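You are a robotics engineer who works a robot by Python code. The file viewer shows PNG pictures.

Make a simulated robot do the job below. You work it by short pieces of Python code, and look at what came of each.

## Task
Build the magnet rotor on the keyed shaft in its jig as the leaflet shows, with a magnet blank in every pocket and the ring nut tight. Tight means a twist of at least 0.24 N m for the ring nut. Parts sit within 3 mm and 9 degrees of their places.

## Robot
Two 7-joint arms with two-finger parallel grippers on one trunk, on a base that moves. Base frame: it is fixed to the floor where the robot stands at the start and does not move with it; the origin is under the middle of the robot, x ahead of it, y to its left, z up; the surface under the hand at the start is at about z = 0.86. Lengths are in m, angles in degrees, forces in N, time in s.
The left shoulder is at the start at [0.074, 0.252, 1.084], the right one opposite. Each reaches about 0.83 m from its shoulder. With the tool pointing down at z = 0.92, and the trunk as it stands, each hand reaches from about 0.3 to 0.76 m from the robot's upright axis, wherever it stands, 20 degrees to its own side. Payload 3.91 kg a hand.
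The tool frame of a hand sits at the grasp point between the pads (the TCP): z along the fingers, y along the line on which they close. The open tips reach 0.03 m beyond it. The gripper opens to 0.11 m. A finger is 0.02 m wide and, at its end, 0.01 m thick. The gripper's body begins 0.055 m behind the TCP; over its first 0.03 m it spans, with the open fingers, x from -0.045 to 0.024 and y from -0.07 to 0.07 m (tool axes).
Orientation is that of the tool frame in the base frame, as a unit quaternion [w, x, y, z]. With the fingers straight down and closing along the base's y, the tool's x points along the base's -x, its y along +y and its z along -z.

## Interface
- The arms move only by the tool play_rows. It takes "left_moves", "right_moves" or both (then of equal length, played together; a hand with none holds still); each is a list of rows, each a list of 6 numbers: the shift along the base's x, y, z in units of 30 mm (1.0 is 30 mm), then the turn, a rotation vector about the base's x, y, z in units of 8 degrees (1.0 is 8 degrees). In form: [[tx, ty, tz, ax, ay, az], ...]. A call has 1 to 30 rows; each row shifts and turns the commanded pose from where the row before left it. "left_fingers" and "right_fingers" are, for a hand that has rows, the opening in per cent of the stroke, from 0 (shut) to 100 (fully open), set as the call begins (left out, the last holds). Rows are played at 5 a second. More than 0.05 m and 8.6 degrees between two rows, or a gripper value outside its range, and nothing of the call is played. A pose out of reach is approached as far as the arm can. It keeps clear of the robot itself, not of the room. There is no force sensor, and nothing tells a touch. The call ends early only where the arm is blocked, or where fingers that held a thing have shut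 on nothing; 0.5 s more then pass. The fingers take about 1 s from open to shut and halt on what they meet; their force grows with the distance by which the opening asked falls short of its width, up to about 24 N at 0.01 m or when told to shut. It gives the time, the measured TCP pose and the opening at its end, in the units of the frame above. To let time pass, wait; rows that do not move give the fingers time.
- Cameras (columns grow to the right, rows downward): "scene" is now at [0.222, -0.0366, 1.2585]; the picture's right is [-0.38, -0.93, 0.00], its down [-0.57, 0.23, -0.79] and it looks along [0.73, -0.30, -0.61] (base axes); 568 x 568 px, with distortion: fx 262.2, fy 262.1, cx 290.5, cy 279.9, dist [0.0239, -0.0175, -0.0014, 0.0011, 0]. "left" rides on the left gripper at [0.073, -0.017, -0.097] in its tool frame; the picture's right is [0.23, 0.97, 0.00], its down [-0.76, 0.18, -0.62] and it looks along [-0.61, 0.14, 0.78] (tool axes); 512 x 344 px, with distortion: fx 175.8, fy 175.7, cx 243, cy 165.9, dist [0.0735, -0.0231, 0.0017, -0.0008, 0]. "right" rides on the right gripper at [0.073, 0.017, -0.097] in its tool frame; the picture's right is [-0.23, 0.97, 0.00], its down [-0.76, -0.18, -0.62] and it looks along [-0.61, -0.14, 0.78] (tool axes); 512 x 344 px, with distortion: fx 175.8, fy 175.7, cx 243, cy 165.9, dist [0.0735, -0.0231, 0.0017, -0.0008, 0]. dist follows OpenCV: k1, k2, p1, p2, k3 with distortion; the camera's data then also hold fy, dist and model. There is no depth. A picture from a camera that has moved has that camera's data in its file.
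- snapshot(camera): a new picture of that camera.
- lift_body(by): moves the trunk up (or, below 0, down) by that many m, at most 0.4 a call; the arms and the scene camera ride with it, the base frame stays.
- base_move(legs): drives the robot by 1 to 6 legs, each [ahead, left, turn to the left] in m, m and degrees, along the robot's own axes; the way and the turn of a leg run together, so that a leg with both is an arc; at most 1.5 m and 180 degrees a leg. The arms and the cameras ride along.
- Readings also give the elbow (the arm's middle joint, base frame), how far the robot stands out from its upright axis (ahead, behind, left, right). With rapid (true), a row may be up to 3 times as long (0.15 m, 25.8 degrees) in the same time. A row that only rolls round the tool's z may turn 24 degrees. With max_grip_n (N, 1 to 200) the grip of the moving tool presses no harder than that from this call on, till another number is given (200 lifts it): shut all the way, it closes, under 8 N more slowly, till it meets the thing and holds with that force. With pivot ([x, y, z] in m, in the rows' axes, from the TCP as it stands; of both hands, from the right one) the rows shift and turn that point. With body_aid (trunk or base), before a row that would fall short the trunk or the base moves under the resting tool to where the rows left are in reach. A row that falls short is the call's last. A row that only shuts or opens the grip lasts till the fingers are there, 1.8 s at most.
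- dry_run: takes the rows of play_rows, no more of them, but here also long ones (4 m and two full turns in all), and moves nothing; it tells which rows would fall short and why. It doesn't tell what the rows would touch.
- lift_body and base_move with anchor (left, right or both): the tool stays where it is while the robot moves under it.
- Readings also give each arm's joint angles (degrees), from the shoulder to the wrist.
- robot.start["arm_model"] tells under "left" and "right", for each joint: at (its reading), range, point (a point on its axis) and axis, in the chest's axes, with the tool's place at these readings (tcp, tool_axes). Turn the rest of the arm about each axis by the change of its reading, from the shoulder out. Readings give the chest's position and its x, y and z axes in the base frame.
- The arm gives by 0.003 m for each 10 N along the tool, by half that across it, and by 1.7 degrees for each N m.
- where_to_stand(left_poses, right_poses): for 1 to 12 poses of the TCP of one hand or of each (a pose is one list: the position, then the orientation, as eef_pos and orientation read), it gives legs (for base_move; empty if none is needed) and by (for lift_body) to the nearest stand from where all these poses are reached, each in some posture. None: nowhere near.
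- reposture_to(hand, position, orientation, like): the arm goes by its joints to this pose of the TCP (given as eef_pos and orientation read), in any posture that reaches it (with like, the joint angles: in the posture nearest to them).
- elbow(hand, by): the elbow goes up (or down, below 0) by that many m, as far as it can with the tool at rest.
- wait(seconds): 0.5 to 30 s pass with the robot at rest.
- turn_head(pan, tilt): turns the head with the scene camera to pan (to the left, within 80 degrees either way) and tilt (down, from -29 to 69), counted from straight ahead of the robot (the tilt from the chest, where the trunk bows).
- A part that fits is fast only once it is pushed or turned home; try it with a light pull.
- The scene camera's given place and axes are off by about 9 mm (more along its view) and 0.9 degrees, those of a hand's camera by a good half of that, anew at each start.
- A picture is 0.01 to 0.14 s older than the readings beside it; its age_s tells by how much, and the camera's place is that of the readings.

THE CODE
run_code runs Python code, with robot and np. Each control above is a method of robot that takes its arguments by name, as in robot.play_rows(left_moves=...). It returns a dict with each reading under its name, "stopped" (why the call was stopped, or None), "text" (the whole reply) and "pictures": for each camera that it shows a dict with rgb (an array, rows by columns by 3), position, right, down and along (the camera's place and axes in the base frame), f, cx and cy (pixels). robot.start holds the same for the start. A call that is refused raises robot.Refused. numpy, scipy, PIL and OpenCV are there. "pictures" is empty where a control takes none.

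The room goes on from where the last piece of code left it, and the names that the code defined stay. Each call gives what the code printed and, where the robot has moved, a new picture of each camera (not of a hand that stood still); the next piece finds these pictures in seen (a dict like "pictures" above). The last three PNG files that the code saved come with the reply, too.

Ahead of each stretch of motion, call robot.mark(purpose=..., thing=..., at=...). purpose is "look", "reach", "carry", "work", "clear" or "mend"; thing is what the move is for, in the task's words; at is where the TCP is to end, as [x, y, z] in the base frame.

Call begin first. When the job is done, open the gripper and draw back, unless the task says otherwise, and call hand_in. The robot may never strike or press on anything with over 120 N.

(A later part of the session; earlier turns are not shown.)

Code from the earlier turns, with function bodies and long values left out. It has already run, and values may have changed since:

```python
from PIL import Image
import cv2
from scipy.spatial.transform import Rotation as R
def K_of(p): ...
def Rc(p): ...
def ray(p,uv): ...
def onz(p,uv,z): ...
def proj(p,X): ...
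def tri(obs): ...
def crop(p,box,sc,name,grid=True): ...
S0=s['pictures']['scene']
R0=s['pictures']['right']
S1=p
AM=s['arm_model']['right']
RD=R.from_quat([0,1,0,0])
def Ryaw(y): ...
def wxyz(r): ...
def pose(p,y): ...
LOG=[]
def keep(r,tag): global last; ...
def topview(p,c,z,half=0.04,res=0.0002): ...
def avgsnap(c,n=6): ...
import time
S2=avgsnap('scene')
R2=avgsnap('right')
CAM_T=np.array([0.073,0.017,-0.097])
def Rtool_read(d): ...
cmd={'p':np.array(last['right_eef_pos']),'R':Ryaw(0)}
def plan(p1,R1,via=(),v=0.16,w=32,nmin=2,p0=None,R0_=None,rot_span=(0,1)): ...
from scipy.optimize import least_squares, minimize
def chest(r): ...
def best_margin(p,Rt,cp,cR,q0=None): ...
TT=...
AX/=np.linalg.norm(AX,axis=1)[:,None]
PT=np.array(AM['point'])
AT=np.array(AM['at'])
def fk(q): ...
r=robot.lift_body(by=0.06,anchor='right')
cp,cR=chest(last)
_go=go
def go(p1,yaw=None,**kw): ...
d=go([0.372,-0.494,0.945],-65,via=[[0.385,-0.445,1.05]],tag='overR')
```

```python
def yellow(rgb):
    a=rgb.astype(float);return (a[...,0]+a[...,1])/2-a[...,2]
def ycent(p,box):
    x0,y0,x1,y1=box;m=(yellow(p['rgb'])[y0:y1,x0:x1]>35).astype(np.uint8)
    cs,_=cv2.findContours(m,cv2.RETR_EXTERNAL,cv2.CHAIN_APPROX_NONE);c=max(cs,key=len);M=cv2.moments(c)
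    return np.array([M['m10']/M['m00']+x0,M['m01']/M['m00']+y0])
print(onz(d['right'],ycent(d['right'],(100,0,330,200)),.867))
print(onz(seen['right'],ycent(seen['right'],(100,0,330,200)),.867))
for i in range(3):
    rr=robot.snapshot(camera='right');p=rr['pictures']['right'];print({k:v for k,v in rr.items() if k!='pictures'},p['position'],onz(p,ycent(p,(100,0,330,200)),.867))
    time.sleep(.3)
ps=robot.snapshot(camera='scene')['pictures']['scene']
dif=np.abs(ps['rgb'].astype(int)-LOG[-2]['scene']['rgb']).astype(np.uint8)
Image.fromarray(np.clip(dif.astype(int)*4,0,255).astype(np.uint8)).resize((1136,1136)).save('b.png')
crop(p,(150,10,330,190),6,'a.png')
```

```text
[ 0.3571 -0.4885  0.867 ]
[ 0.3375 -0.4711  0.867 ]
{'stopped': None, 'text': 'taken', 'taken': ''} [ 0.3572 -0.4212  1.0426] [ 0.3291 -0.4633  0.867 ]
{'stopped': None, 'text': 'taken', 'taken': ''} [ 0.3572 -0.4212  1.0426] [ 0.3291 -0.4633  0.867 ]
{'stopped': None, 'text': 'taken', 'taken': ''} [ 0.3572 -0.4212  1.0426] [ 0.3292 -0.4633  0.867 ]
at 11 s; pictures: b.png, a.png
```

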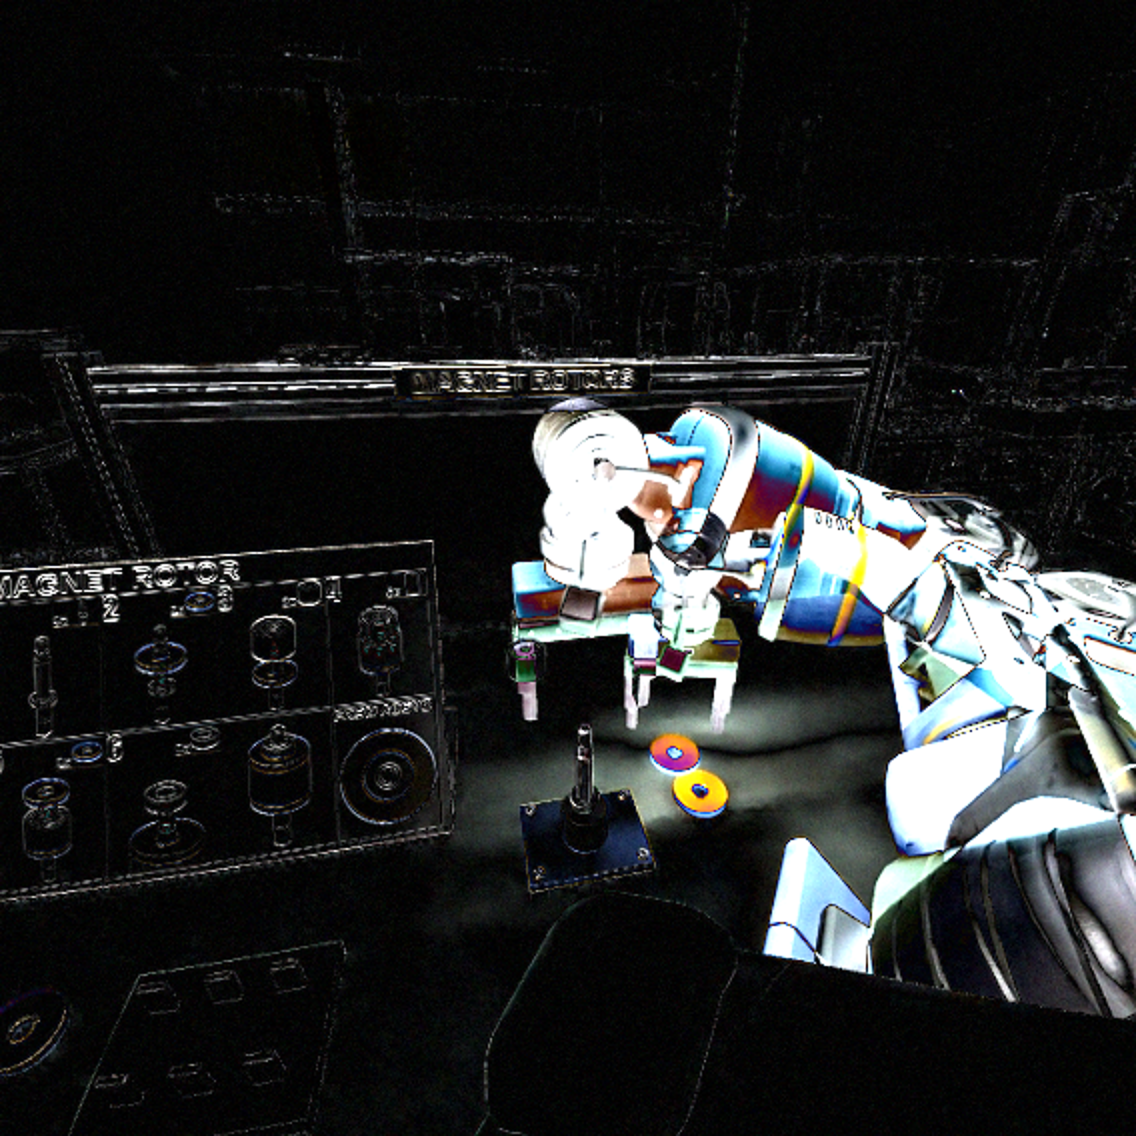

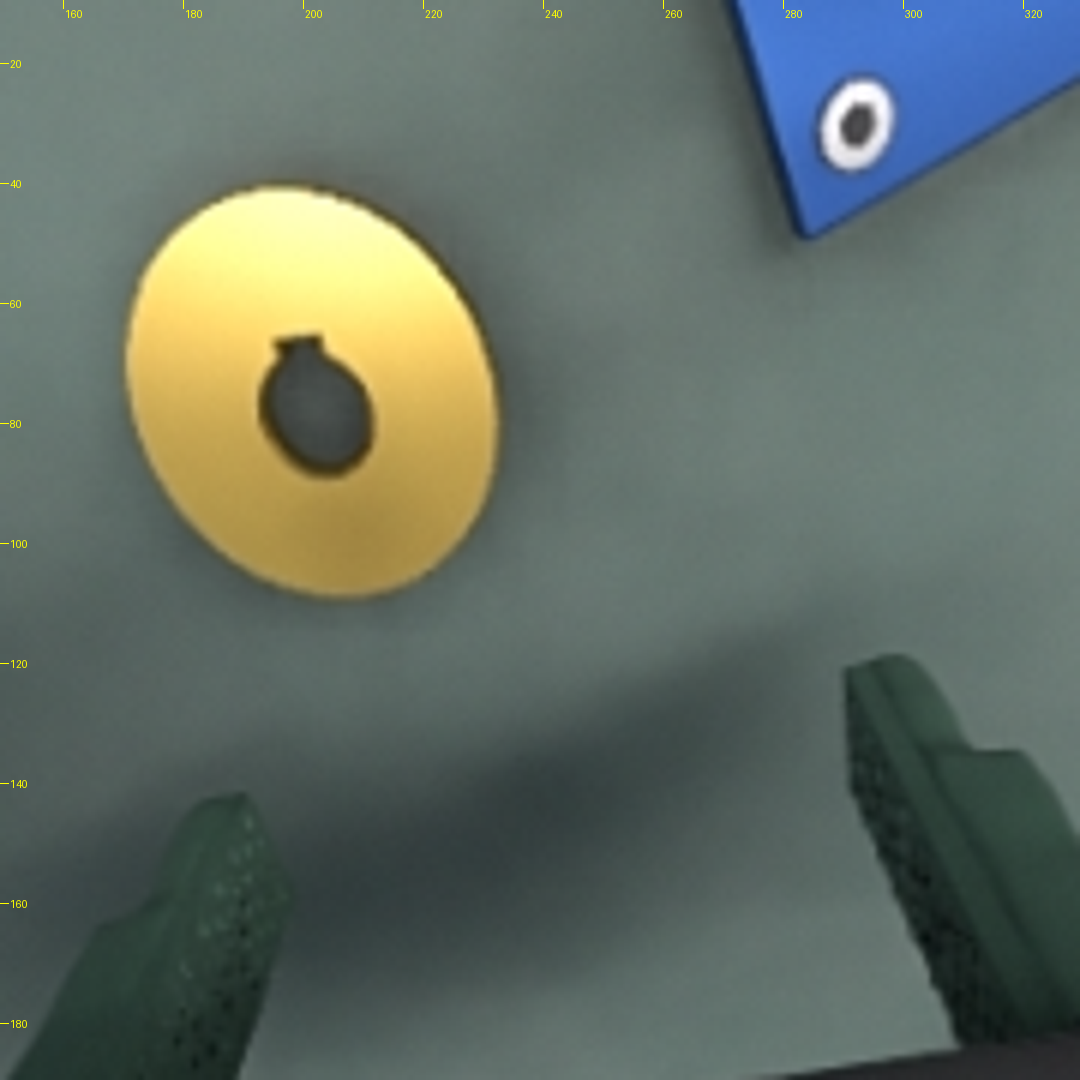

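```python
from scipy.ndimage import map_coordinates, gaussian_filter1d, gaussian_filter
def img(p): return p['f32'] if 'f32' in p else p['rgb'].astype(np.float32)
def gray(p): return img(p).mean(2)
def samp(I,uv): 
    uv=np.asarray(uv);return map_coordinates(I,[uv[...,1],uv[...,0]],order=3,mode='nearest')
def fitcirc(P,r=None):
    c0=P.mean(0);r0=np.linalg.norm(P-c0,axis=1).mean()
    A=np.c_[2*P,np.ones(len(P))];so=np.linalg.lstsq(A,(P**2).sum(1),rcond=None)[0];c0=so[:2];r0=np.sqrt(so[2]+c0@c0)
    f=(lambda x:(np.linalg.norm(P-x[:2],axis=1)-(x[2] if r is None else r))*1e3)
    o=least_squares(f,np.r_[c0,r0],loss='cauchy',f_scale=.3,x_scale=1e-3);return o.x[:2],(o.x[2] if r is None else r),np.median(np.abs(o.fun))
def circ(p,c,z,r,I=None,sign=-1,ang=None,w=0.003,it=3,fixr=False,ret=False):
    I=gray(p) if I is None else I;c=np.array(c[:2],float)
    ang=np.radians(np.arange(0,360,6) if ang is None else np.array(ang))
    E=np.c_[np.cos(ang),np.sin(ang)];r0=r
    for k in range(it):
        t=np.linspace(-w,w,61);rr=r+t
        X=c+E[:,None,:]*rr[None,:,None]
        uv=proj(p,np.c_[X.reshape(-1,2),np.full(X.size//2,z)]).reshape(len(ang),-1,2)
        ok=(uv[...,0].min(1)>1)&(uv[...,0].max(1)<I.shape[1]-2)&(uv[...,1].min(1)>1)&(uv[...,1].max(1)<I.shape[0]-2)
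        g=gaussian_filter1d(samp(I,uv),2,axis=1,order=1,mode='nearest');g=np.abs(g) if sign==0 else g*sign
        j=g.argmax(1);mx=g.max(1);ok&=(j>1)&(j<59)&(mx>0)
        ww=np.clip(g-.6*mx[:,None],0,None)*(np.abs(np.arange(61)[None]-j[:,None])<12)
        rj=(ww*rr).sum(1)/np.maximum(ww.sum(1),1e-9)
        P=(c+E*rj[:,None])[ok]
        c,r,e=fitcirc(P,r0 if fixr else None)
    if ret:return np.r_[c,z],r,e,P
    return np.r_[c,z],r,e
def screw(p,uv0,z=.868):
    I=gray(p);c=onz(p,uv0,z)[:2]
    a=np.radians(np.arange(0,180,10));rs=np.linspace(.0005,.0034,7);O=(np.c_[np.cos(a),np.sin(a)][:,None]*rs[None,:,None]).reshape(-1,2)
    def f(x):
        c_=c+x*1e-3
        return samp(I,proj(p,np.c_[c_+O,np.full(len(O),z)]))-samp(I,proj(p,np.c_[c_-O,np.full(len(O),z)]))
    o=least_squares(f,[0.01,0.01],diff_step=None,jac=lambda x:np.array([(f(x+e*.05)-f(x-e*.05))/.1 for e in np.eye(2)]).T)
    return proj(p,np.r_[c+o.x*1e-3,z])[0]
R4=avgsnap('right',4);S4=avgsnap('scene',4);LOG[-1]['right']=R4;LOG[-1]['scene']=S4
L={d['tag']:d for d in LOG}
R3=L['overjig0']['right'];R3b=L['lifted']['right']
VIEWS={'R0':R0,'R2':R2,'R3':R3,'R3b':R3b,'R4':R4,'S0':S0,'S1':S1,'S2':S2,'S4':S4}
# screws: BL(back-left),BR,FR,FL
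init={'S0':[(390.3,326.6),(448.3,347.2),(445.3,378.8),(381.3,353.5)],'S1':[(217.4,393.5),(270,385.7),(275,417.3),(214.8,427.5)],
'S2':[(273,385),(322,377.5),(333.7,407),(278.3,416.3)],'S4':[(265,404.2),(311,397),(320.5,426.5),(269,435.7)],
'R0':[(178.6,134.2),(132.3,107.2),(143.6,77.8),(193,110.8)],'R2':[(128.7,105.3),(68.2,70.3),(74.5,32),(140,75.7)],
'R3':[(274.8,106.4),(219.4,119.3),(205,77.2),(269.3,59.4)],'R4':[None,(292.3,30.3),None,None]}
init['R3b']=[tuple(proj(R3b,onz(R3,u,.868))[0]) for u in init['R3']]
OBS=[]
for v,l in init.items():
    for i,u in enumerate(l):
        if u is not None:
            uv=screw(VIEWS[v],u);OBS.append((v,'s%d'%i,uv,.15));print(v,i,np.round(uv-u,2),end='; ')
print()
for v,u in [('S0',(497,345.5)),('S1',(302.4,364.3)),('S2',(348.3,358)),('R0',(84.5,102.3)),('R2',(16,66))]:
    p=VIEWS[v];c,r_,e=circ(p,onz(p,u,.867),.867,.029,I=yellow(img(p)),w=.005);OBS.append((v,'dR0',proj(p,c)[0],.3));print(v,c,r_,e)
for v,u in [('S4',(350,396.5)),('R4',(202,77))]:
    p=VIEWS[v];c,r_,e=circ(p,onz(p,u,.867),.867,.029,I=yellow(img(p)),w=.005);OBS.append((v,'dR1',proj(p,c)[0],.3));print(v,c,r_,e)
ims=[]
tips={'S0':(441.7,293.3),'S1':(238.7,345.8),'S2':(303.4,338),'S4':(291.6,364),'R0':(132.4,142),'R2':(40.3,96),'R3':(242.5,130.5)}
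tips['R3b']=tuple(proj(R3b,onz(R3,tips['R3'],1.0))[0])
for v,u in tips.items():
    p=VIEWS[v];c=onz(p,u,1.0);im=topview(p,c,1.0,.015,.0001).copy();cv2.circle(im,(150,150),55,(255,0,0),1);ims.append(im)
Image.fromarray(np.vstack([np.hstack(ims[:4]),np.hstack(ims[4:])])).save('a.png')
```

```text
S0 0 [0.24 0.14]; S0 1 [0.55 0.14]; S0 2 [0.53 0.27]; S0 3 [0.32 0.01]; S1 0 [0.1  0.08]; S1 1 [ 0.17 -0.01]; S1 2 [0.02 0.06]; S1 3 [0.13 0.1 ]; S2 0 [ 0.46 -0.08]; S2 1 [ 0.4 -0.2]; S2 2 [0.39 0.12]; S2 3 [0.62 0.01]; S4 0 [0.12 0.17]; S4 1 [ 0.16 -0.1 ]; S4 2 [ 0.12 -0.02]; S4 3 [-0.02  0.08]; R0 0 [0.13 0.23]; R0 1 [0.04 0.19]; R0 2 [0.07 0.13]; R0 3 [0.06 0.07]; R2 0 [-0.16  0.37]; R2 1 [0.14 0.52]; R2 2 [-0.11  0.31]; R2 3 [-0.16  0.07]; R3 0 [0.23 0.13]; R3 1 [0.05 0.18]; R3 2 [-0.02  0.31]; R3 3 [0.19 0.14]; R4 1 [0.2  0.21]; R3b 0 [-0.56  0.62]; R3b 1 [-0.55  0.43]; R3b 2 [-0.71  0.68]; R3b 3 [-0.55  0.81]; 
S0 [ 0.3645 -0.5031  0.867 ] 0.02936036862096504 0.34358301018175097
S1 [ 0.3681 -0.4988  0.867 ] 0.029568988563214937 0.470158044708539
S2 [ 0.3672 -0.498   0.867 ] 0.029891527408785118 0.4919925559947035
R0 [ 0.3737 -0.4941  0.867 ] 0.028247825747949786 0.24019078968365476
R2 [ 0.3762 -0.4927  0.867 ] 0.028314758837638367 0.1428127646172471
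S4 [ 0.3236 -0.4588  0.867 ] 0.02953053288963674 0.35820147379488426
R4 [ 0.3299 -0.4664  0.867 ] 0.027283618937307175 0.08416245247590444
at 11 s; pictures: a.png
```

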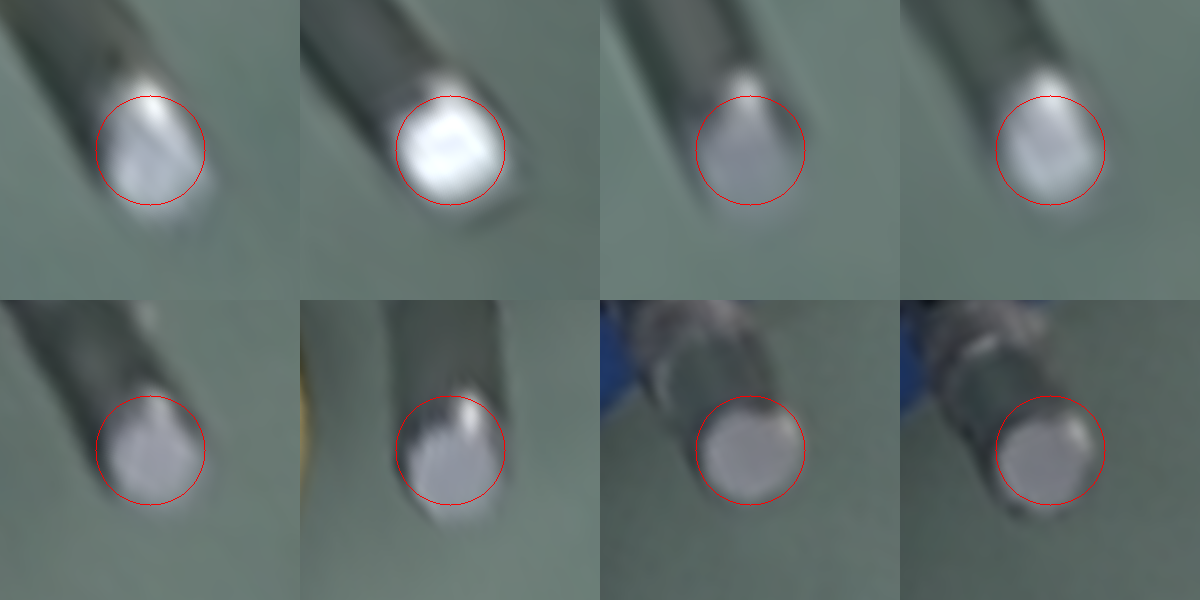

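```python
for v,o in {'S0':(0,-1.3),'S1':(0,0),'S2':(0,-.6),'S4':(0,-.3),'R0':(.2,-.9),'R2':(.5,-1.9),'R3':(0,-.45),'R3b':(-.5,-1.05)}.items():
    p=VIEWS[v];OBS.append((v,'tip',proj(p,onz(p,tips[v],1.0)+np.r_[o,0]*1e-3)[0],.3))
def gam(p,g=.6): return (255*(img(p)/255)**g).astype(np.uint8)
ims=[crop(gam(R2),(160,130,210,180),11,'t.png'),crop(gam(R2),(285,105,335,155),11,'t.png'),crop(gam(R4),(160,130,210,180),11,'t.png'),crop(gam(R4),(275,105,325,155),11,'t.png')]
ims=[np.array(i) for i in ims]
import os;os.remove('t.png')
Image.fromarray(np.vstack([np.hstack(ims[:2]),np.hstack(ims[2:])])).save('a.png')
# nominal camera in the tool frame
M=[];Tt=[]
for d_ in LOG:
    Rt=Rtool_read(d_).as_matrix();M.append(Rt.T@Rc(d_['right']));Tt.append(Rt.T@(d_['right']['position']-d_['pos']))
print(np.array(Tt));print(R.from_matrix(np.array(M)).as_rotvec(degrees=True))
```

```text
[[ 0.0721  0.0162 -0.0973]
 [ 0.0739  0.0177 -0.0983]
 [ 0.0737  0.0175 -0.0984]
 [ 0.0737  0.0189 -0.0979]
 [ 0.07    0.0176 -0.0982]]
[[-27.265  -34.5362  98.6764]
 [-27.5119 -34.6972  98.6951]
 [-27.4292 -34.5637  98.7069]
 [-27.4729 -34.6066  98.8957]
 [-27.1232 -34.2474  98.8141]]
at 11 s; pictures: a.png
```

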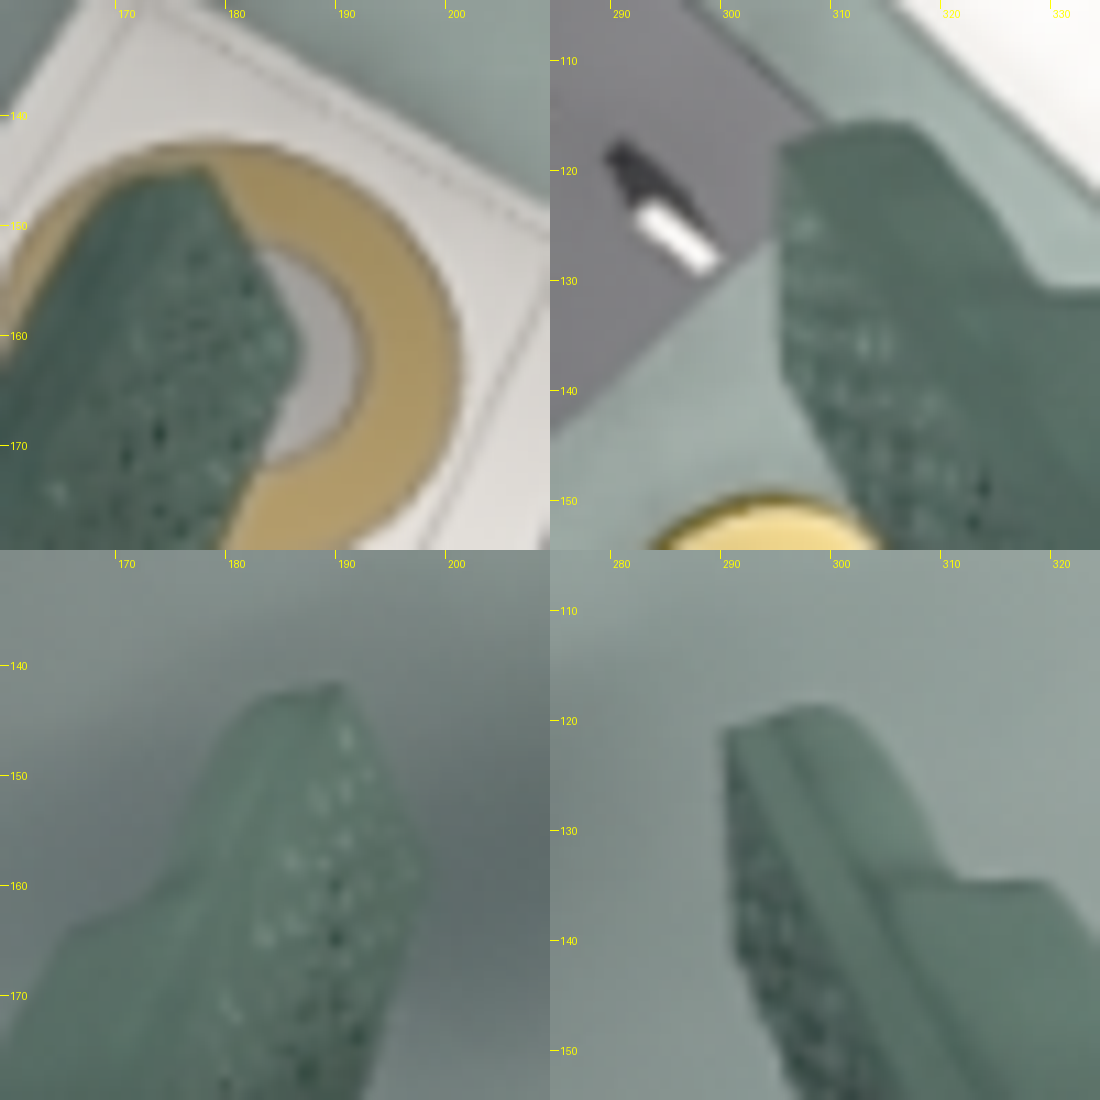

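```python
al=np.array([-0.607,-0.1414,0.7821]);al/=np.linalg.norm(al);ri=np.cross([0,0,-1.],al);ri/=np.linalg.norm(ri);ri*=np.sign(ri[1]);MN=np.c_[ri,np.cross(al,ri),al];print(MN.T)
def mk(p,pos,Rm):
    q=dict(p);q['position']=np.array(pos);q['right'],q['down'],q['along']=Rm.T;return q
def toolpose(p):
    Rt=Rc(p)@MN.T;return np.array(p['position'])-Rt@CAM_T,Rt
def rv(x): return R.from_rotvec(np.radians(x)).as_matrix()
def camtool(p,m): return mk(p,CAM_T+m[:3]*1e-3,rv(m[3:])@MN)
def corr(p,m,e=np.zeros(6)):
    if p['f']<200:
        t,Rt=toolpose(p);t=t+e[:3]*1e-3;Rt=rv(e[3:])@Rt
        return mk(p,t+Rt@(CAM_T+m[:3]*1e-3),Rt@rv(m[3:])@MN)
    Rm=Rc(p);return mk(p,p['position']+Rm@m[:3]*1e-3+e[:3]*1e-3,rv(e[3:])@Rm@rv(m[3:]))
FING=[(.11,-1,1,(178.2,144.3)),(.11,-1,-1,(187.3,160.7)),(.11,1,1,(305.3,117.6)),(.11,1,-1,(305.4,138.4)),
      (.0861,-1,1,(190.7,141.3)),(.0861,-1,-1,(198.6,158)),(.0861,1,1,(290.1,120.9)),(.0861,1,-1,(291.2,141.2))]
for v,u in [('S0',(193.3,301)),('S4',(12,514)),('R2',(302.5,159))]:
    p=VIEWS[v];c,r_,e=circ(p,onz(p,u,.867),.867,.029,I=yellow(img(p)),w=.006);OBS.append((v,'dL',proj(p,c)[0],.35));print(v,c,r_,e)
for v,u in [('S0',(408.4,410.3)),('S1',(253,473)),('R0',(184.3,54.8))]:
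    p=VIEWS[v];c,r_,e=circ(p,onz(p,u,.871),.871,.015,w=.003);OBS.append((v,'nut',proj(p,c)[0],.3));print(v,c,r_,e)
for v,u in [('S1',(229.3,310.1)),('S2',(268.5,306.3)),('S4',(262.2,323.7)),('R2',(84,183)),('R4',(416.3,209.3))]: OBS.append((v,'core',np.array(u),.7))
for v,u in [('S0',(349.3,316.7)),('S1',(172,405.5)),('S2',(231,396.2)),('R2',(170,124.8))]: OBS.append((v,'leaf',np.array(u),.7))
def BA(verbose=True):
    global mR,mS,PTS,EV
    vs=list(VIEWS);ns=sorted({o[1] for o in OBS})
    X0=np.array([tri([(VIEWS[o[0]],o[2]) for o in OBS if o[1]==n])[0] for n in ns])
    def un(x):
        i=22;E=x[i:i+6*len(vs)].reshape(-1,6);X=X0+x[i+6*len(vs):].reshape(-1,3)*1e-3;return x[:6],x[6:12],x[12:15],x[15:18],x[18:22],E,X
    def f(x,show=False):
        a,b,fg,bs,fo,E,X=un(x);res=[a[:3]/3.5,a[3:]/.35,b[:3]/7,b[3:]/.6,fg/[1,.5,1],bs/[2,2,.2],fo,(E/[.5,.5,.5,.12,.12,.12]).ravel()]
        for k,v in enumerate(vs):
            q=corr(VIEWS[v],a if v[0]=='R' else b,E[k])
            if v in('R0','S0','S1'):
                Rz=rv([0,0,bs[2]]);q=mk(q,Rz@q['position']+np.r_[bs[:2],0]*1e-3,Rz@Rc(q))
            o=[o for o in OBS if o[0]==v]
            e=proj(q,X[[ns.index(t[1]) for t in o]])-np.array([t[2] for t in o])
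            if show:print(v,np.round(E[k],2),{t[1]:tuple(np.round(ee,2).tolist()) for t,ee in zip(o,e) if np.abs(ee).max()>.3})
            res.append((e/np.array([t[3] for t in o])[:,None]).ravel())
        q=camtool(R0,a);e=proj(q,[[sx*(.01+fg[0]*1e-3),sy*(g/2+fg[1]*1e-3),.03+fg[2]*1e-3] for g,sy,sx,_ in FING])-np.array([t[3] for t in FING])
        if show:print('fing',fg,np.round(e,2).tolist(),'base',bs)
        res.append(e.ravel()/.5)
        S=X[[ns.index('s%d'%i) for i in range(4)]];res.append((S[:,2]-S[:,2].mean())/.0001);res.append((S.mean(0)-X[ns.index('tip')])[:2]/.0005)
        D=X[[ns.index(n) for n in('dR0','dR1','dL')],2];res.append((D-D.mean())/.0002)
        return np.concatenate(res)
    n=22+6*len(vs)+3*len(ns)
    o=least_squares(f,np.zeros(n),jac=lambda x:(lambda f0:np.array([(f(x+e*.01)-f0)/.01 for e in np.eye(n)]).T)(f(x)),max_nfev=12)
    f(o.x,verbose);mR,mS,_,_,_,E,X=un(o.x);PTS=dict(zip(ns,X));EV=dict(zip(vs,E))
    sd=np.sqrt(np.diag(np.linalg.inv(o.jac.T@o.jac)))
    print('cost',o.cost,'mR',mR,'+-',sd[:6],'mS',mS)
    for i,k in enumerate(ns):print(k,X[i],np.round(sd[22+6*len(vs)+3*i:][:3],2))
BA()
```

```text
[[-0.2269  0.9739  0.    ]
 [-0.7617 -0.1774 -0.6232]
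 [-0.607  -0.1414  0.7821]]
S0 [0.7017 0.0002 0.867 ] 0.029334483629240616 0.3299430142504871
S4 [0.7041 0.0012 0.867 ] 0.02907298386459437 0.10646592338553126
R2 [ 0.6954 -0.0081  0.867 ] 0.028136154133690076 0.18892797339770118
S0 [ 0.3308 -0.2671  0.871 ] 0.015267071432068362 0.1310695748244642
S1 [ 0.3351 -0.265   0.871 ] 0.015072747741155284 0.16130695616789742
R0 [ 0.3402 -0.2691  0.871 ] 0.014631177429204875 0.09057450480185
R0 [-0.14  0.28  0.22 -0.03  0.07 -0.02] {}
R2 [-0.37  0.12  0.34  0.05  0.02 -0.06] {'core': (-0.12, 0.35)}
R3 [-0.06 -0.6  -0.23 -0.09 -0.02 -0.02] {}
R3b [ 0.32 -0.02 -0.16  0.04 -0.09  0.08] {}
R4 [-0.06  0.23 -0.06  0.03  0.02 -0.  ] {}
S0 [ 0.19 -0.43 -0.08 -0.05  0.02 -0.03] {'leaf': (-0.73, -0.16)}
S1 [-0.04  0.15  0.03 -0.01  0.    0.03] {}
S2 [ 0.06  0.14  0.06  0.05 -0.04 -0.03] {'core': (-0.33, -0.16), 'leaf': (0.69, -0.01)}
S4 [ 0.11  0.13 -0.11 -0.02 -0.    0.06] {'core': (0.39, 0.06)}
fing [-0.4808  0.0445  0.243 ] [[-0.19, -0.21], [-0.21, 0.16], [-0.03, 0.0], [-0.07, -0.3], [0.08, 0.23], [0.4, 0.6], [-0.13, -0.0], [0.01, -0.34]] base [ 0.2151 -0.0279 -0.0096]
cost 28.522239757081522 mR [ 4.3573  2.2698 -8.0796 -0.1037  0.0689 -0.2409] +- [0.7143 0.3692 1.2909 0.1007 0.1228 0.1131] mS [ 3.421   2.1292  8.5973 -0.106  -0.5446 -0.3146]
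core [ 0.6241 -0.5594  0.8954] [2.19 2.17 2.26]
dL [ 0.7012 -0.0005  0.8623] [1.99 1.08 1.96]
dR0 [ 0.3715 -0.5025  0.8623] [0.59 1.36 1.95]
dR1 [ 0.3284 -0.4643  0.8623] [0.55 0.98 1.95]
leaf [ 0.534  -0.2923  0.8625] [2.69 2.32 4.17]
nut [ 0.3362 -0.27    0.8658] [0.69 0.98 2.44]
s0 [ 0.4756 -0.3487  0.8688] [0.64 0.74 1.76]
s1 [ 0.3982 -0.4125  0.8688] [0.5  0.78 1.75]
s2 [ 0.3536 -0.3585  0.8687] [0.46 0.69 1.75]
s3 [ 0.4309 -0.2945  0.8688] [0.58 0.63 1.75]
tip [ 0.415  -0.3535  1.0018] [0.51 0.75 1.61]
at 11 s; pictures: none, as the robot has not moved
```

```python
def CV(v): return corr(VIEWS[v],mR if v[0]=='R' else mS,EV[v])
def C(p): return corr(p,mR if p['f']<200 else mS)
AXIS=np.mean([PTS['s%d'%i] for i in range(4)],0)[:2];print(AXIS)
def sideview(p,c,z0,z1,half=.02,res=.00015,off=0):
    e=p['position'][:2]-c[:2];e=e/np.linalg.norm(e);t=np.array([-e[1],e[0]])
    g=np.arange(-half,half,res)+res/2;zz=np.arange(z1,z0,-res)-res/2
    G,Z=np.meshgrid(g,zz);X=np.c_[c[0]+off*e[0]+G.ravel()*t[0],c[1]+off*e[1]+G.ravel()*t[1],Z.ravel()]
    uv=proj(p,X).reshape(*G.shape,2).astype(np.float32);im=cv2.remap(p['rgb'],uv[...,0],uv[...,1],cv2.INTER_CUBIC)
    for z in np.arange(np.ceil(z0*100),z1*100)/100:
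        y=int((z1-z)/res);cv2.line(im,(0,y),(12,y),(255,255,0));cv2.putText(im,'%.2f'%z,(14,y+4),0,.4,(255,255,0))
    cv2.putText(im,'az %.0f'%np.degrees(np.arctan2(e[1],e[0])),(len(g)-70,15),0,.5,(255,255,0))
    im[::8,len(g)//2]=(255,0,0)
    return im
Image.fromarray(np.hstack([sideview(CV(v),AXIS,.89,1.015) for v in('S0','S2','S4','R0','R2','R3b')])).save('a.png')
for v in('S0','S2','S4','R0','R2','R3b'):print(v,CV(v)['position'],np.linalg.norm(CV(v)['position'][:2]-AXIS))
p=CV('R4');Y=yellow(img(p));zD=PTS['dR1'][2]
c,r_,e=circ(p,PTS['dR1'],zD,.029,I=Y);print(c,r_,e)
c2,r2,e=circ(p,c,zD,.0085,I=Y,sign=1,ang=np.arange(150,440,5),w=.002);print(c2,r2,e)
def keyway(p,c,z,I,rr=(.0092,.0102),a0=None,span=45):
    a=np.arange(0,360,.5);rs=np.linspace(*rr,5)
    X=np.array([np.c_[c[0]+r*np.cos(np.radians(a)),c[1]+r*np.sin(np.radians(a)),np.full(len(a),z)] for r in rs]).reshape(-1,3)
    v=samp(I,proj(p,X)).reshape(5,-1).mean(0)
    j=gaussian_filter1d(v,12,mode='wrap').argmin() if a0 is None else int(a0%360*2)
    idx=np.arange(j-2*span,j+2*span+1);w=v[idx%720];base=np.linspace(w[:12].mean(),w[-12:].mean(),len(w));dd=np.clip(base-w,0,None);dd=np.clip(dd/dd.max(),.25,.75)-.25
    return (idx*dd).sum()/dd.sum()/2,dd.sum()
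print(keyway(p,c,zD,Y))
Image.fromarray(topview(p,c,zD,.035,.0001)).save('b.png')
```

```text
[ 0.4146 -0.3536]
S0 [ 0.226  -0.0423  1.2515] 0.36396277280408734
S2 [ 0.2639 -0.0309  1.2753] 0.35615774202403755
S4 [ 0.241  -0.0314  1.3415] 0.3659743465926629
R0 [ 0.3157 -0.1605  1.2357] 0.2169584799593334
R2 [ 0.398  -0.0921  1.2349] 0.2619909347271846
R3b [ 0.3762 -0.2751  1.1713] 0.08733208698122537
[ 0.3284 -0.4643  0.8623] 0.02923889498909857 0.08510418136382751
[ 0.3285 -0.4643  0.8623] 0.008688709428249678 0.06814056578260431
(np.float64(108.56090203647169), np.float64(39.25882175067602))
at 11 s; pictures: a.png, b.png
```

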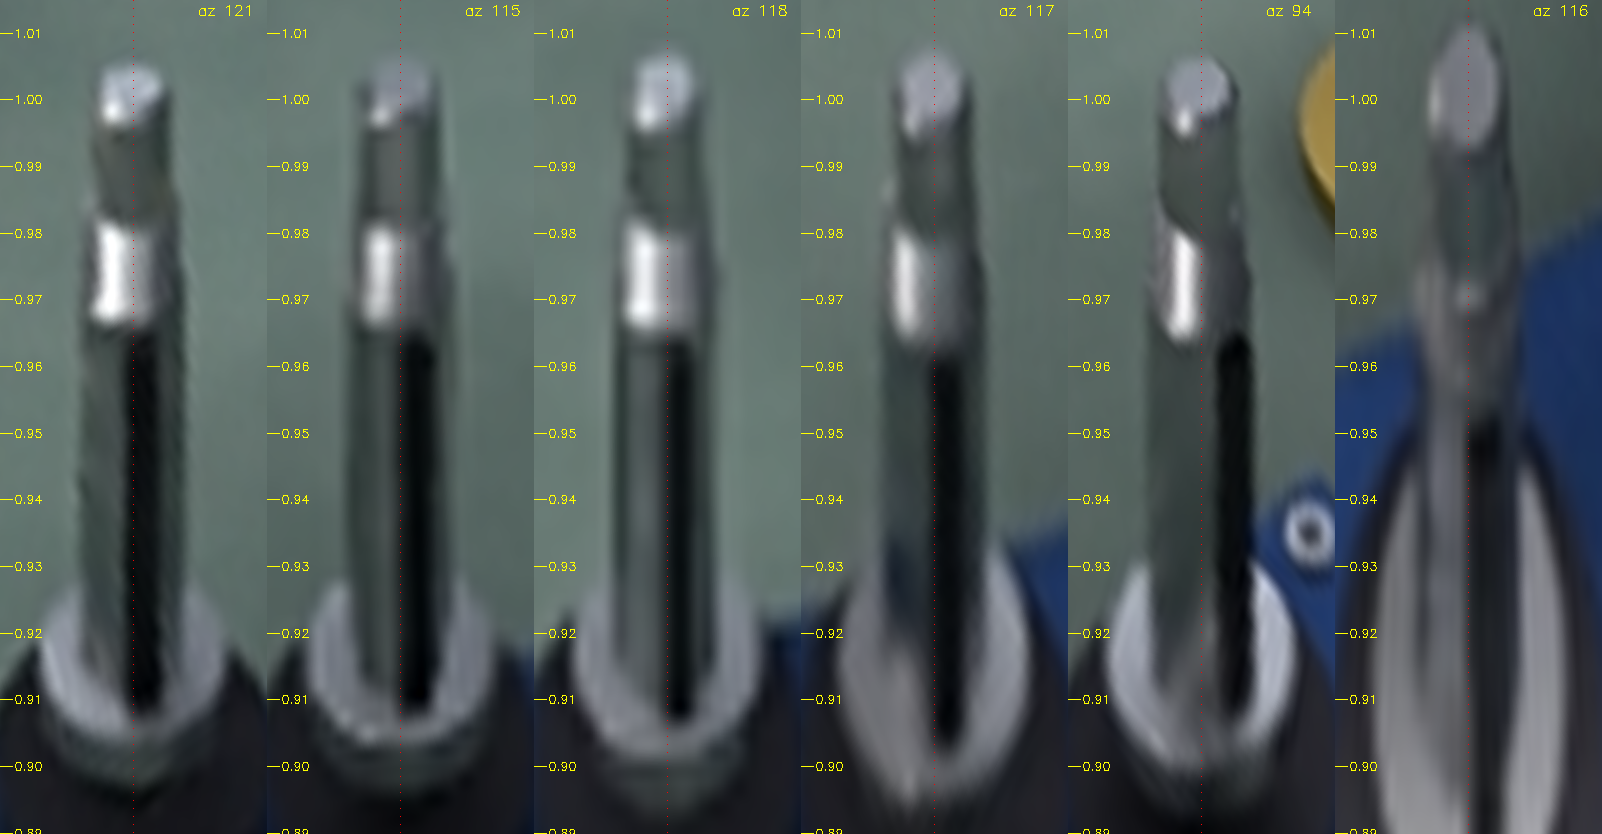

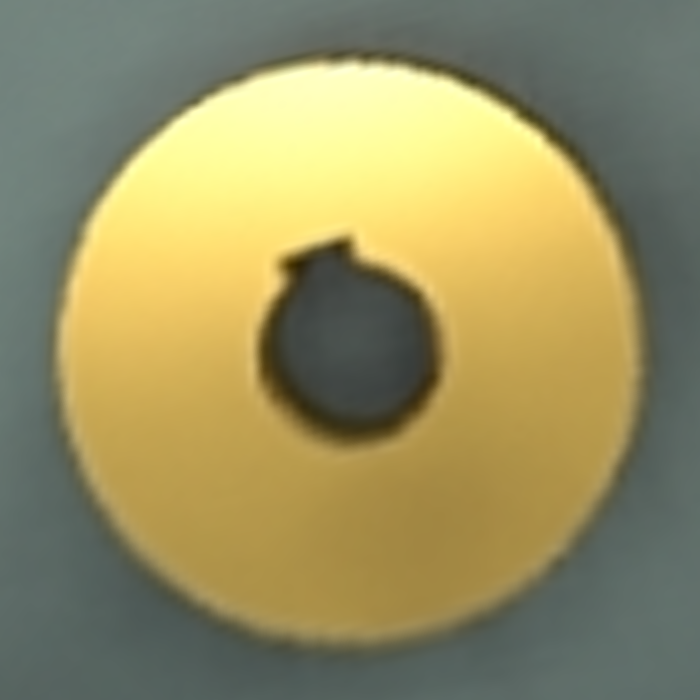

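```python
def ypr(Rt): return R.from_matrix(Rt@RD.as_matrix().T).as_euler('zyx',degrees=True)
def keep(r,tag):
    global last
    last=r
    d={'tag':tag,'pos':np.array(r['right_eef_pos']),'q':np.array(r['right_orientation']),'gap':r['right_finger_gap'],'j':r['right_joint angles'],'t':r['t']}
    for c in ('scene','right'):
        d[c]=robot.snapshot(camera=c)['pictures'][c]
    d['t_'],d['Rt']=toolpose(d['right'])
    print('  cam-derived tcp',d['t_'],'err mm',np.round((d['t_']-cmd['p'])*1e3,1),'yaw,tilt',np.round(ypr(d['Rt']),2))
    LOG.append(d);return d
robot.mark(purpose="reach",thing="the lower end disc",at=[0.3284,-0.4643,0.889])
d=go([0.3284,-0.4643,0.889],-71.4,via=[[0.3284,-0.4643,0.925]],v=.09,tag='atR')
p=C(avgsnap('right',2));Y=yellow(img(p));print(toolpose(robot.snapshot(camera='right')['pictures']['right'])[0])
c,r_,e=circ(p,PTS['dR1'],zD,.029,I=Y,ang=np.r_[np.arange(50,170,4),np.arange(245,335,4)]);print(c,r_,e)
print(circ(p,c,zD,.0085,I=Y,sign=1,ang=np.arange(150,440,5),w=.002),keyway(p,c,zD,Y))
crop(p,(150,50,330,230),6,'a.png');crop(d['scene'],(280,320,400,440),7,'b.png')
```

```text
cam-derived tcp [ 0.3297 -0.4648  0.8901] err mm [ 1.3 -0.5  1.1] yaw,tilt [-71.47  -0.06   0.03]
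atR 7 rows t 12.7 pos [ 0.3284 -0.4633  0.891 ] err mm [0. 1. 2.] q [0.    0.583 0.812 0.   ] gap 0.0861 j [131.2, 117.4, -111.8, 126.7, -100.5, 87.4, -97.8] stopped None
[ 0.3297 -0.4648  0.8901]
[ 0.3275 -0.4649  0.8623] 0.0294681082645247 0.09997577123700349
(array([ 0.3273, -0.4648,  0.8623]), np.float64(0.008851390684622965), np.float64(0.13013811633464256)) (np.float64(108.16689892455346), np.float64(39.72801047661736))
at 13 s; pictures: scene, right, a.png, b.png
```

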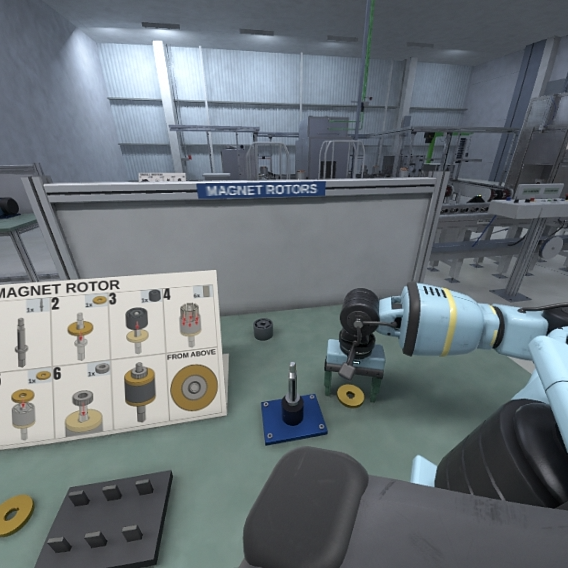

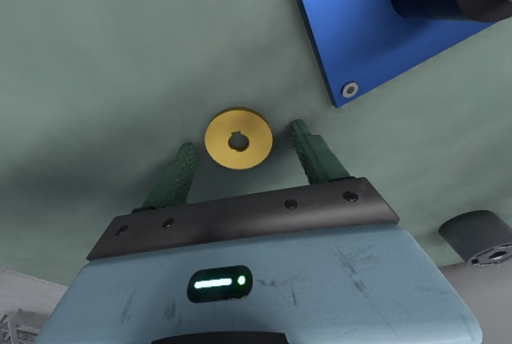

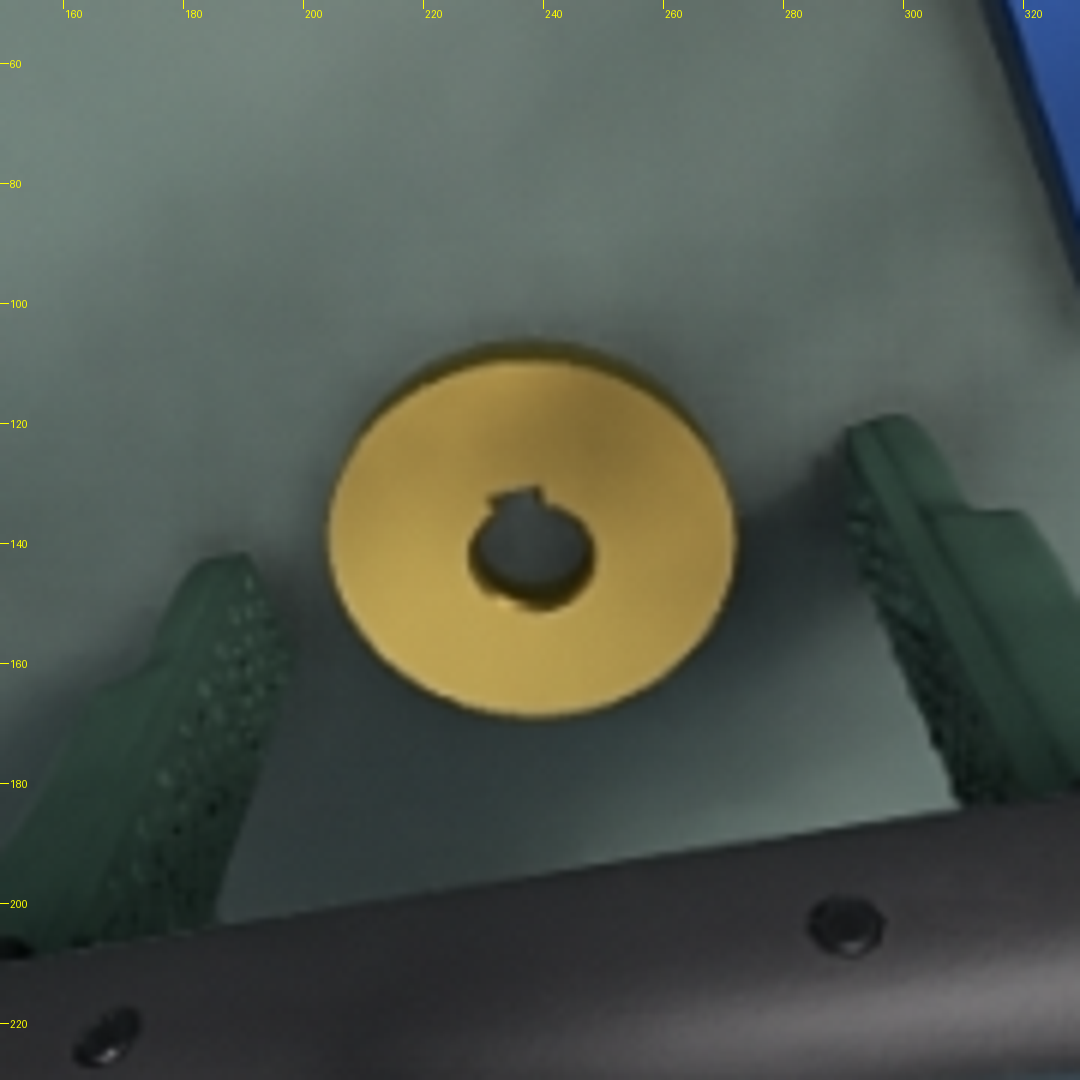

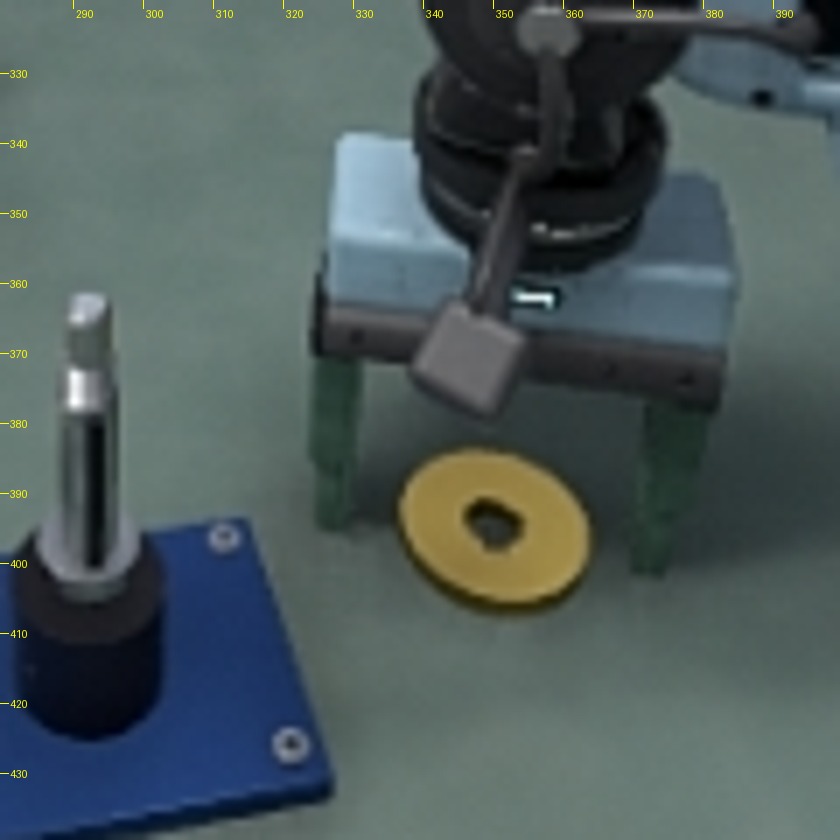

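```python
VIEWS['R5']=d['right'];OBS.append(('R5','dR1',proj(p,c)[0],.2));OBS.append(('R5','s1',screw(p,(350,90)),.15))
def fingers(v,tag='fingers',grip=None):
    a={'right_moves':[[0]*6],'right_fingers':v}
    if grip is not None:a['max_grip_n']=grip
    r=robot.play_rows(**a);d=keep(r,tag);print(tag,'t',r['t'],d['pos'],d['q'],'gap',d['gap'],r['stopped']);return d
def TV(p):
    # camera in a frame that rides with the tool: TCP at origin, tool as at yaw 0 pointing down
    Rt=RD.as_matrix();return mk(p,Rt@(CAM_T+mR[:3]*1e-3),Rt@rv(mR[3:])@MN)
d=fingers(0,'gripR')
def disc_in_hand(p,z=-.026,rt=None):
    p=TV(p);Y=yellow(img(p));A=np.r_[np.arange(125,240,4),np.arange(-40,45,4)]
    c,r_,e=circ(p,(0,0),z,.029,I=Y,ang=A,w=.004)
    if rt:
        h=p['position'][2]-z;z=p['position'][2]-h*rt/r_;c,r_,e=circ(p,c,z,rt,I=Y,ang=A)
    c2,r2,e2=circ(p,c,z,.0087,I=Y,sign=1,ang=np.arange(-135,136,5),w=.002)
    k=keyway(p,c2,z,Y,a0=180);print('disc in hand',c*1e3,r_,e,'hole',c2*1e3,r2,'key',k);return c,k[0]
disc_in_hand(d['right'],rt=.029)
crop(d['right'],(150,50,330,230),6,'a.png')
```

```text
cam-derived tcp [ 0.3301 -0.4644  0.8901] err mm [ 1.7 -0.1  1.1] yaw,tilt [-71.43  -0.04  -0.07]
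gripR t 13.8 [ 0.3288 -0.463   0.891 ] [0.001 0.582 0.813 0.   ] gap 0.0571 None
disc in hand [ -1.7967  -0.1708 -25.596 ] 0.028958227392002572 0.11757070862151997 hole [ -1.7286  -0.2106 -25.596 ] 0.008713193255712641 key (np.float64(180.60837112385164), np.float64(40.10890235552734))
at 14 s; pictures: scene, right, a.png
```

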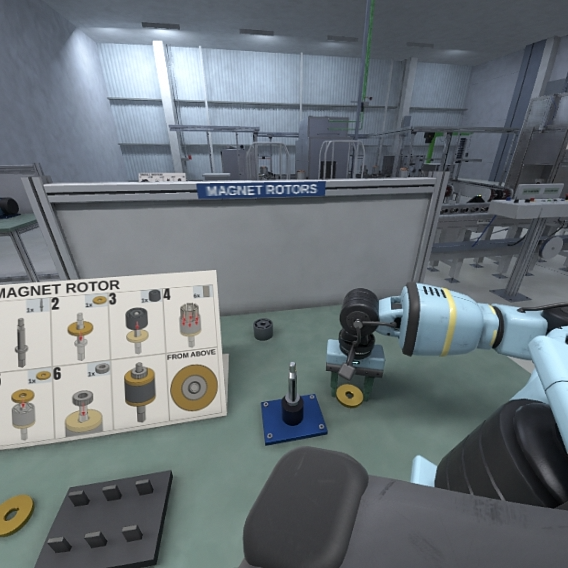

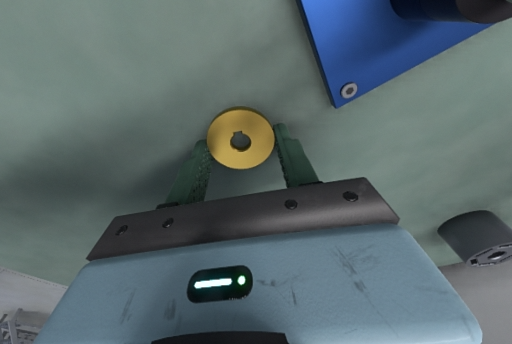

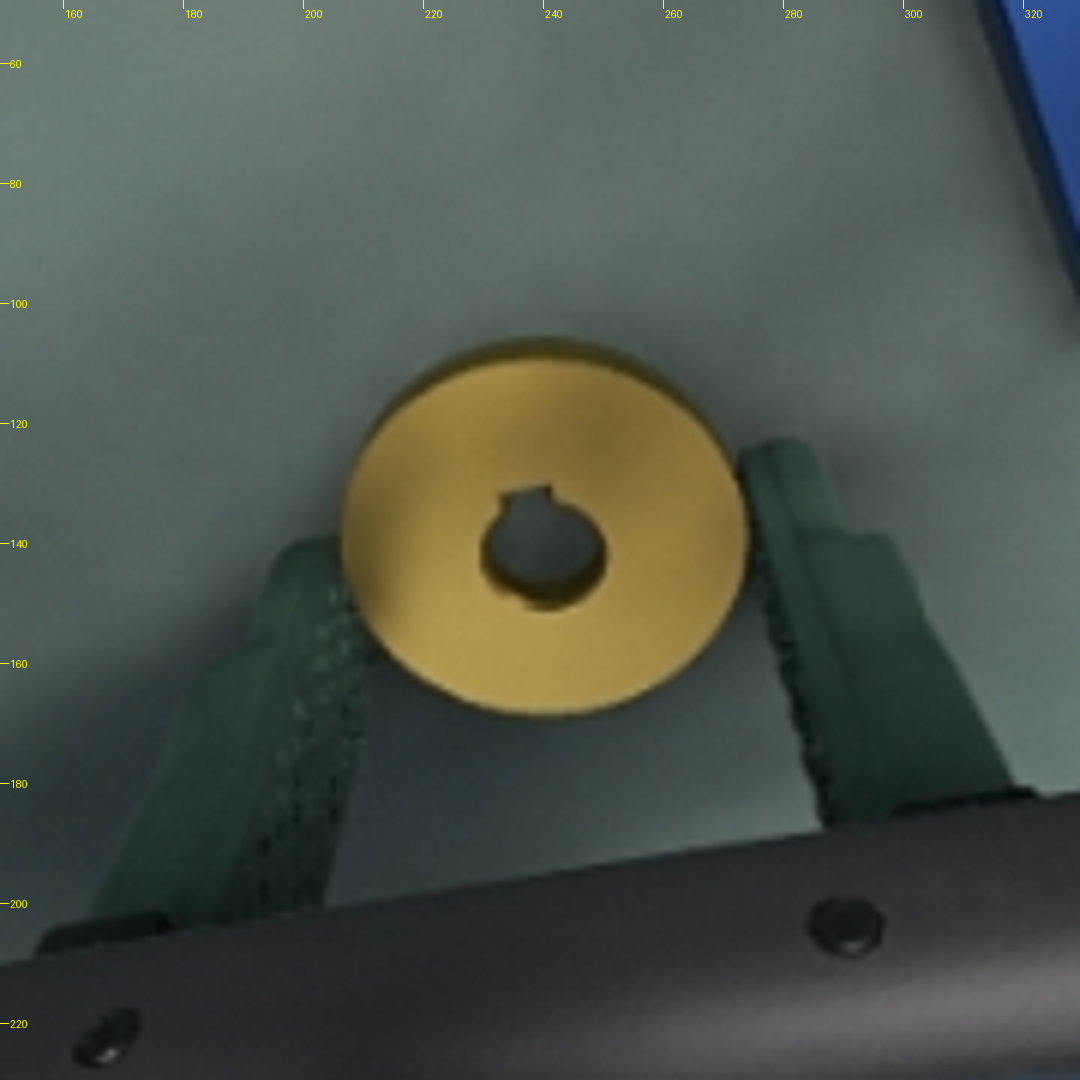

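```python
KEY=129.5
def rot2(y): return rv([0,0,y])[:2,:2]
yaw=KEY-180.6;tgt=AXIS-rot2(yaw)@np.array([-.0018,-.0002])
robot.mark(purpose="carry",thing="the lower end disc onto the keyed shaft",at=[float(tgt[0]),float(tgt[1]),0.951])
d=go([*tgt,1.041],yaw,via=[[0.3284,-0.4643,0.94],[0.345,-0.443,1.048]],v=.13,tag='discOver')
VIEWS['R6']=d['right']
c,k=disc_in_hand(d['right'],rt=.029)
p=C(d['right']);print(proj(p,[PTS['s%d'%i] for i in range(4)]),proj(p,PTS['tip']))
crop(d['right'],(150,20,330,200),6,'a.png');crop(d['scene'],(240,300,350,410),8,'b.png')
```

```text
cam-derived tcp [ 0.4177 -0.3549  1.0417] err mm [ 1.9 -0.1  0.7] yaw,tilt [-51.08  -0.17   0.08]
discOver 13 rows t 16.8 pos [ 0.4189 -0.3536  1.0414] err mm [3.  1.2 0.4] q [0.001 0.43  0.903 0.002] gap 0.0571 j [122.3, 90.7, -78.5, 128.3, -79.0, 103.6, -90.1] stopped None
disc in hand [ -3.595    0.2086 -23.8663] 0.02910241673353325 0.24816411618384243 hole [ -2.3177  -0.0786 -23.8663] 0.008737418133800247 key (np.float64(180.22059706722123), np.float64(39.13152929471001))
[[276.0652 105.6499]
 [215.7025 119.8898]
 [198.9292  73.3664]
 [270.1541  53.3125]] [[238.965  133.4939]]
at 17 s; pictures: scene, right, a.png, b.png
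```

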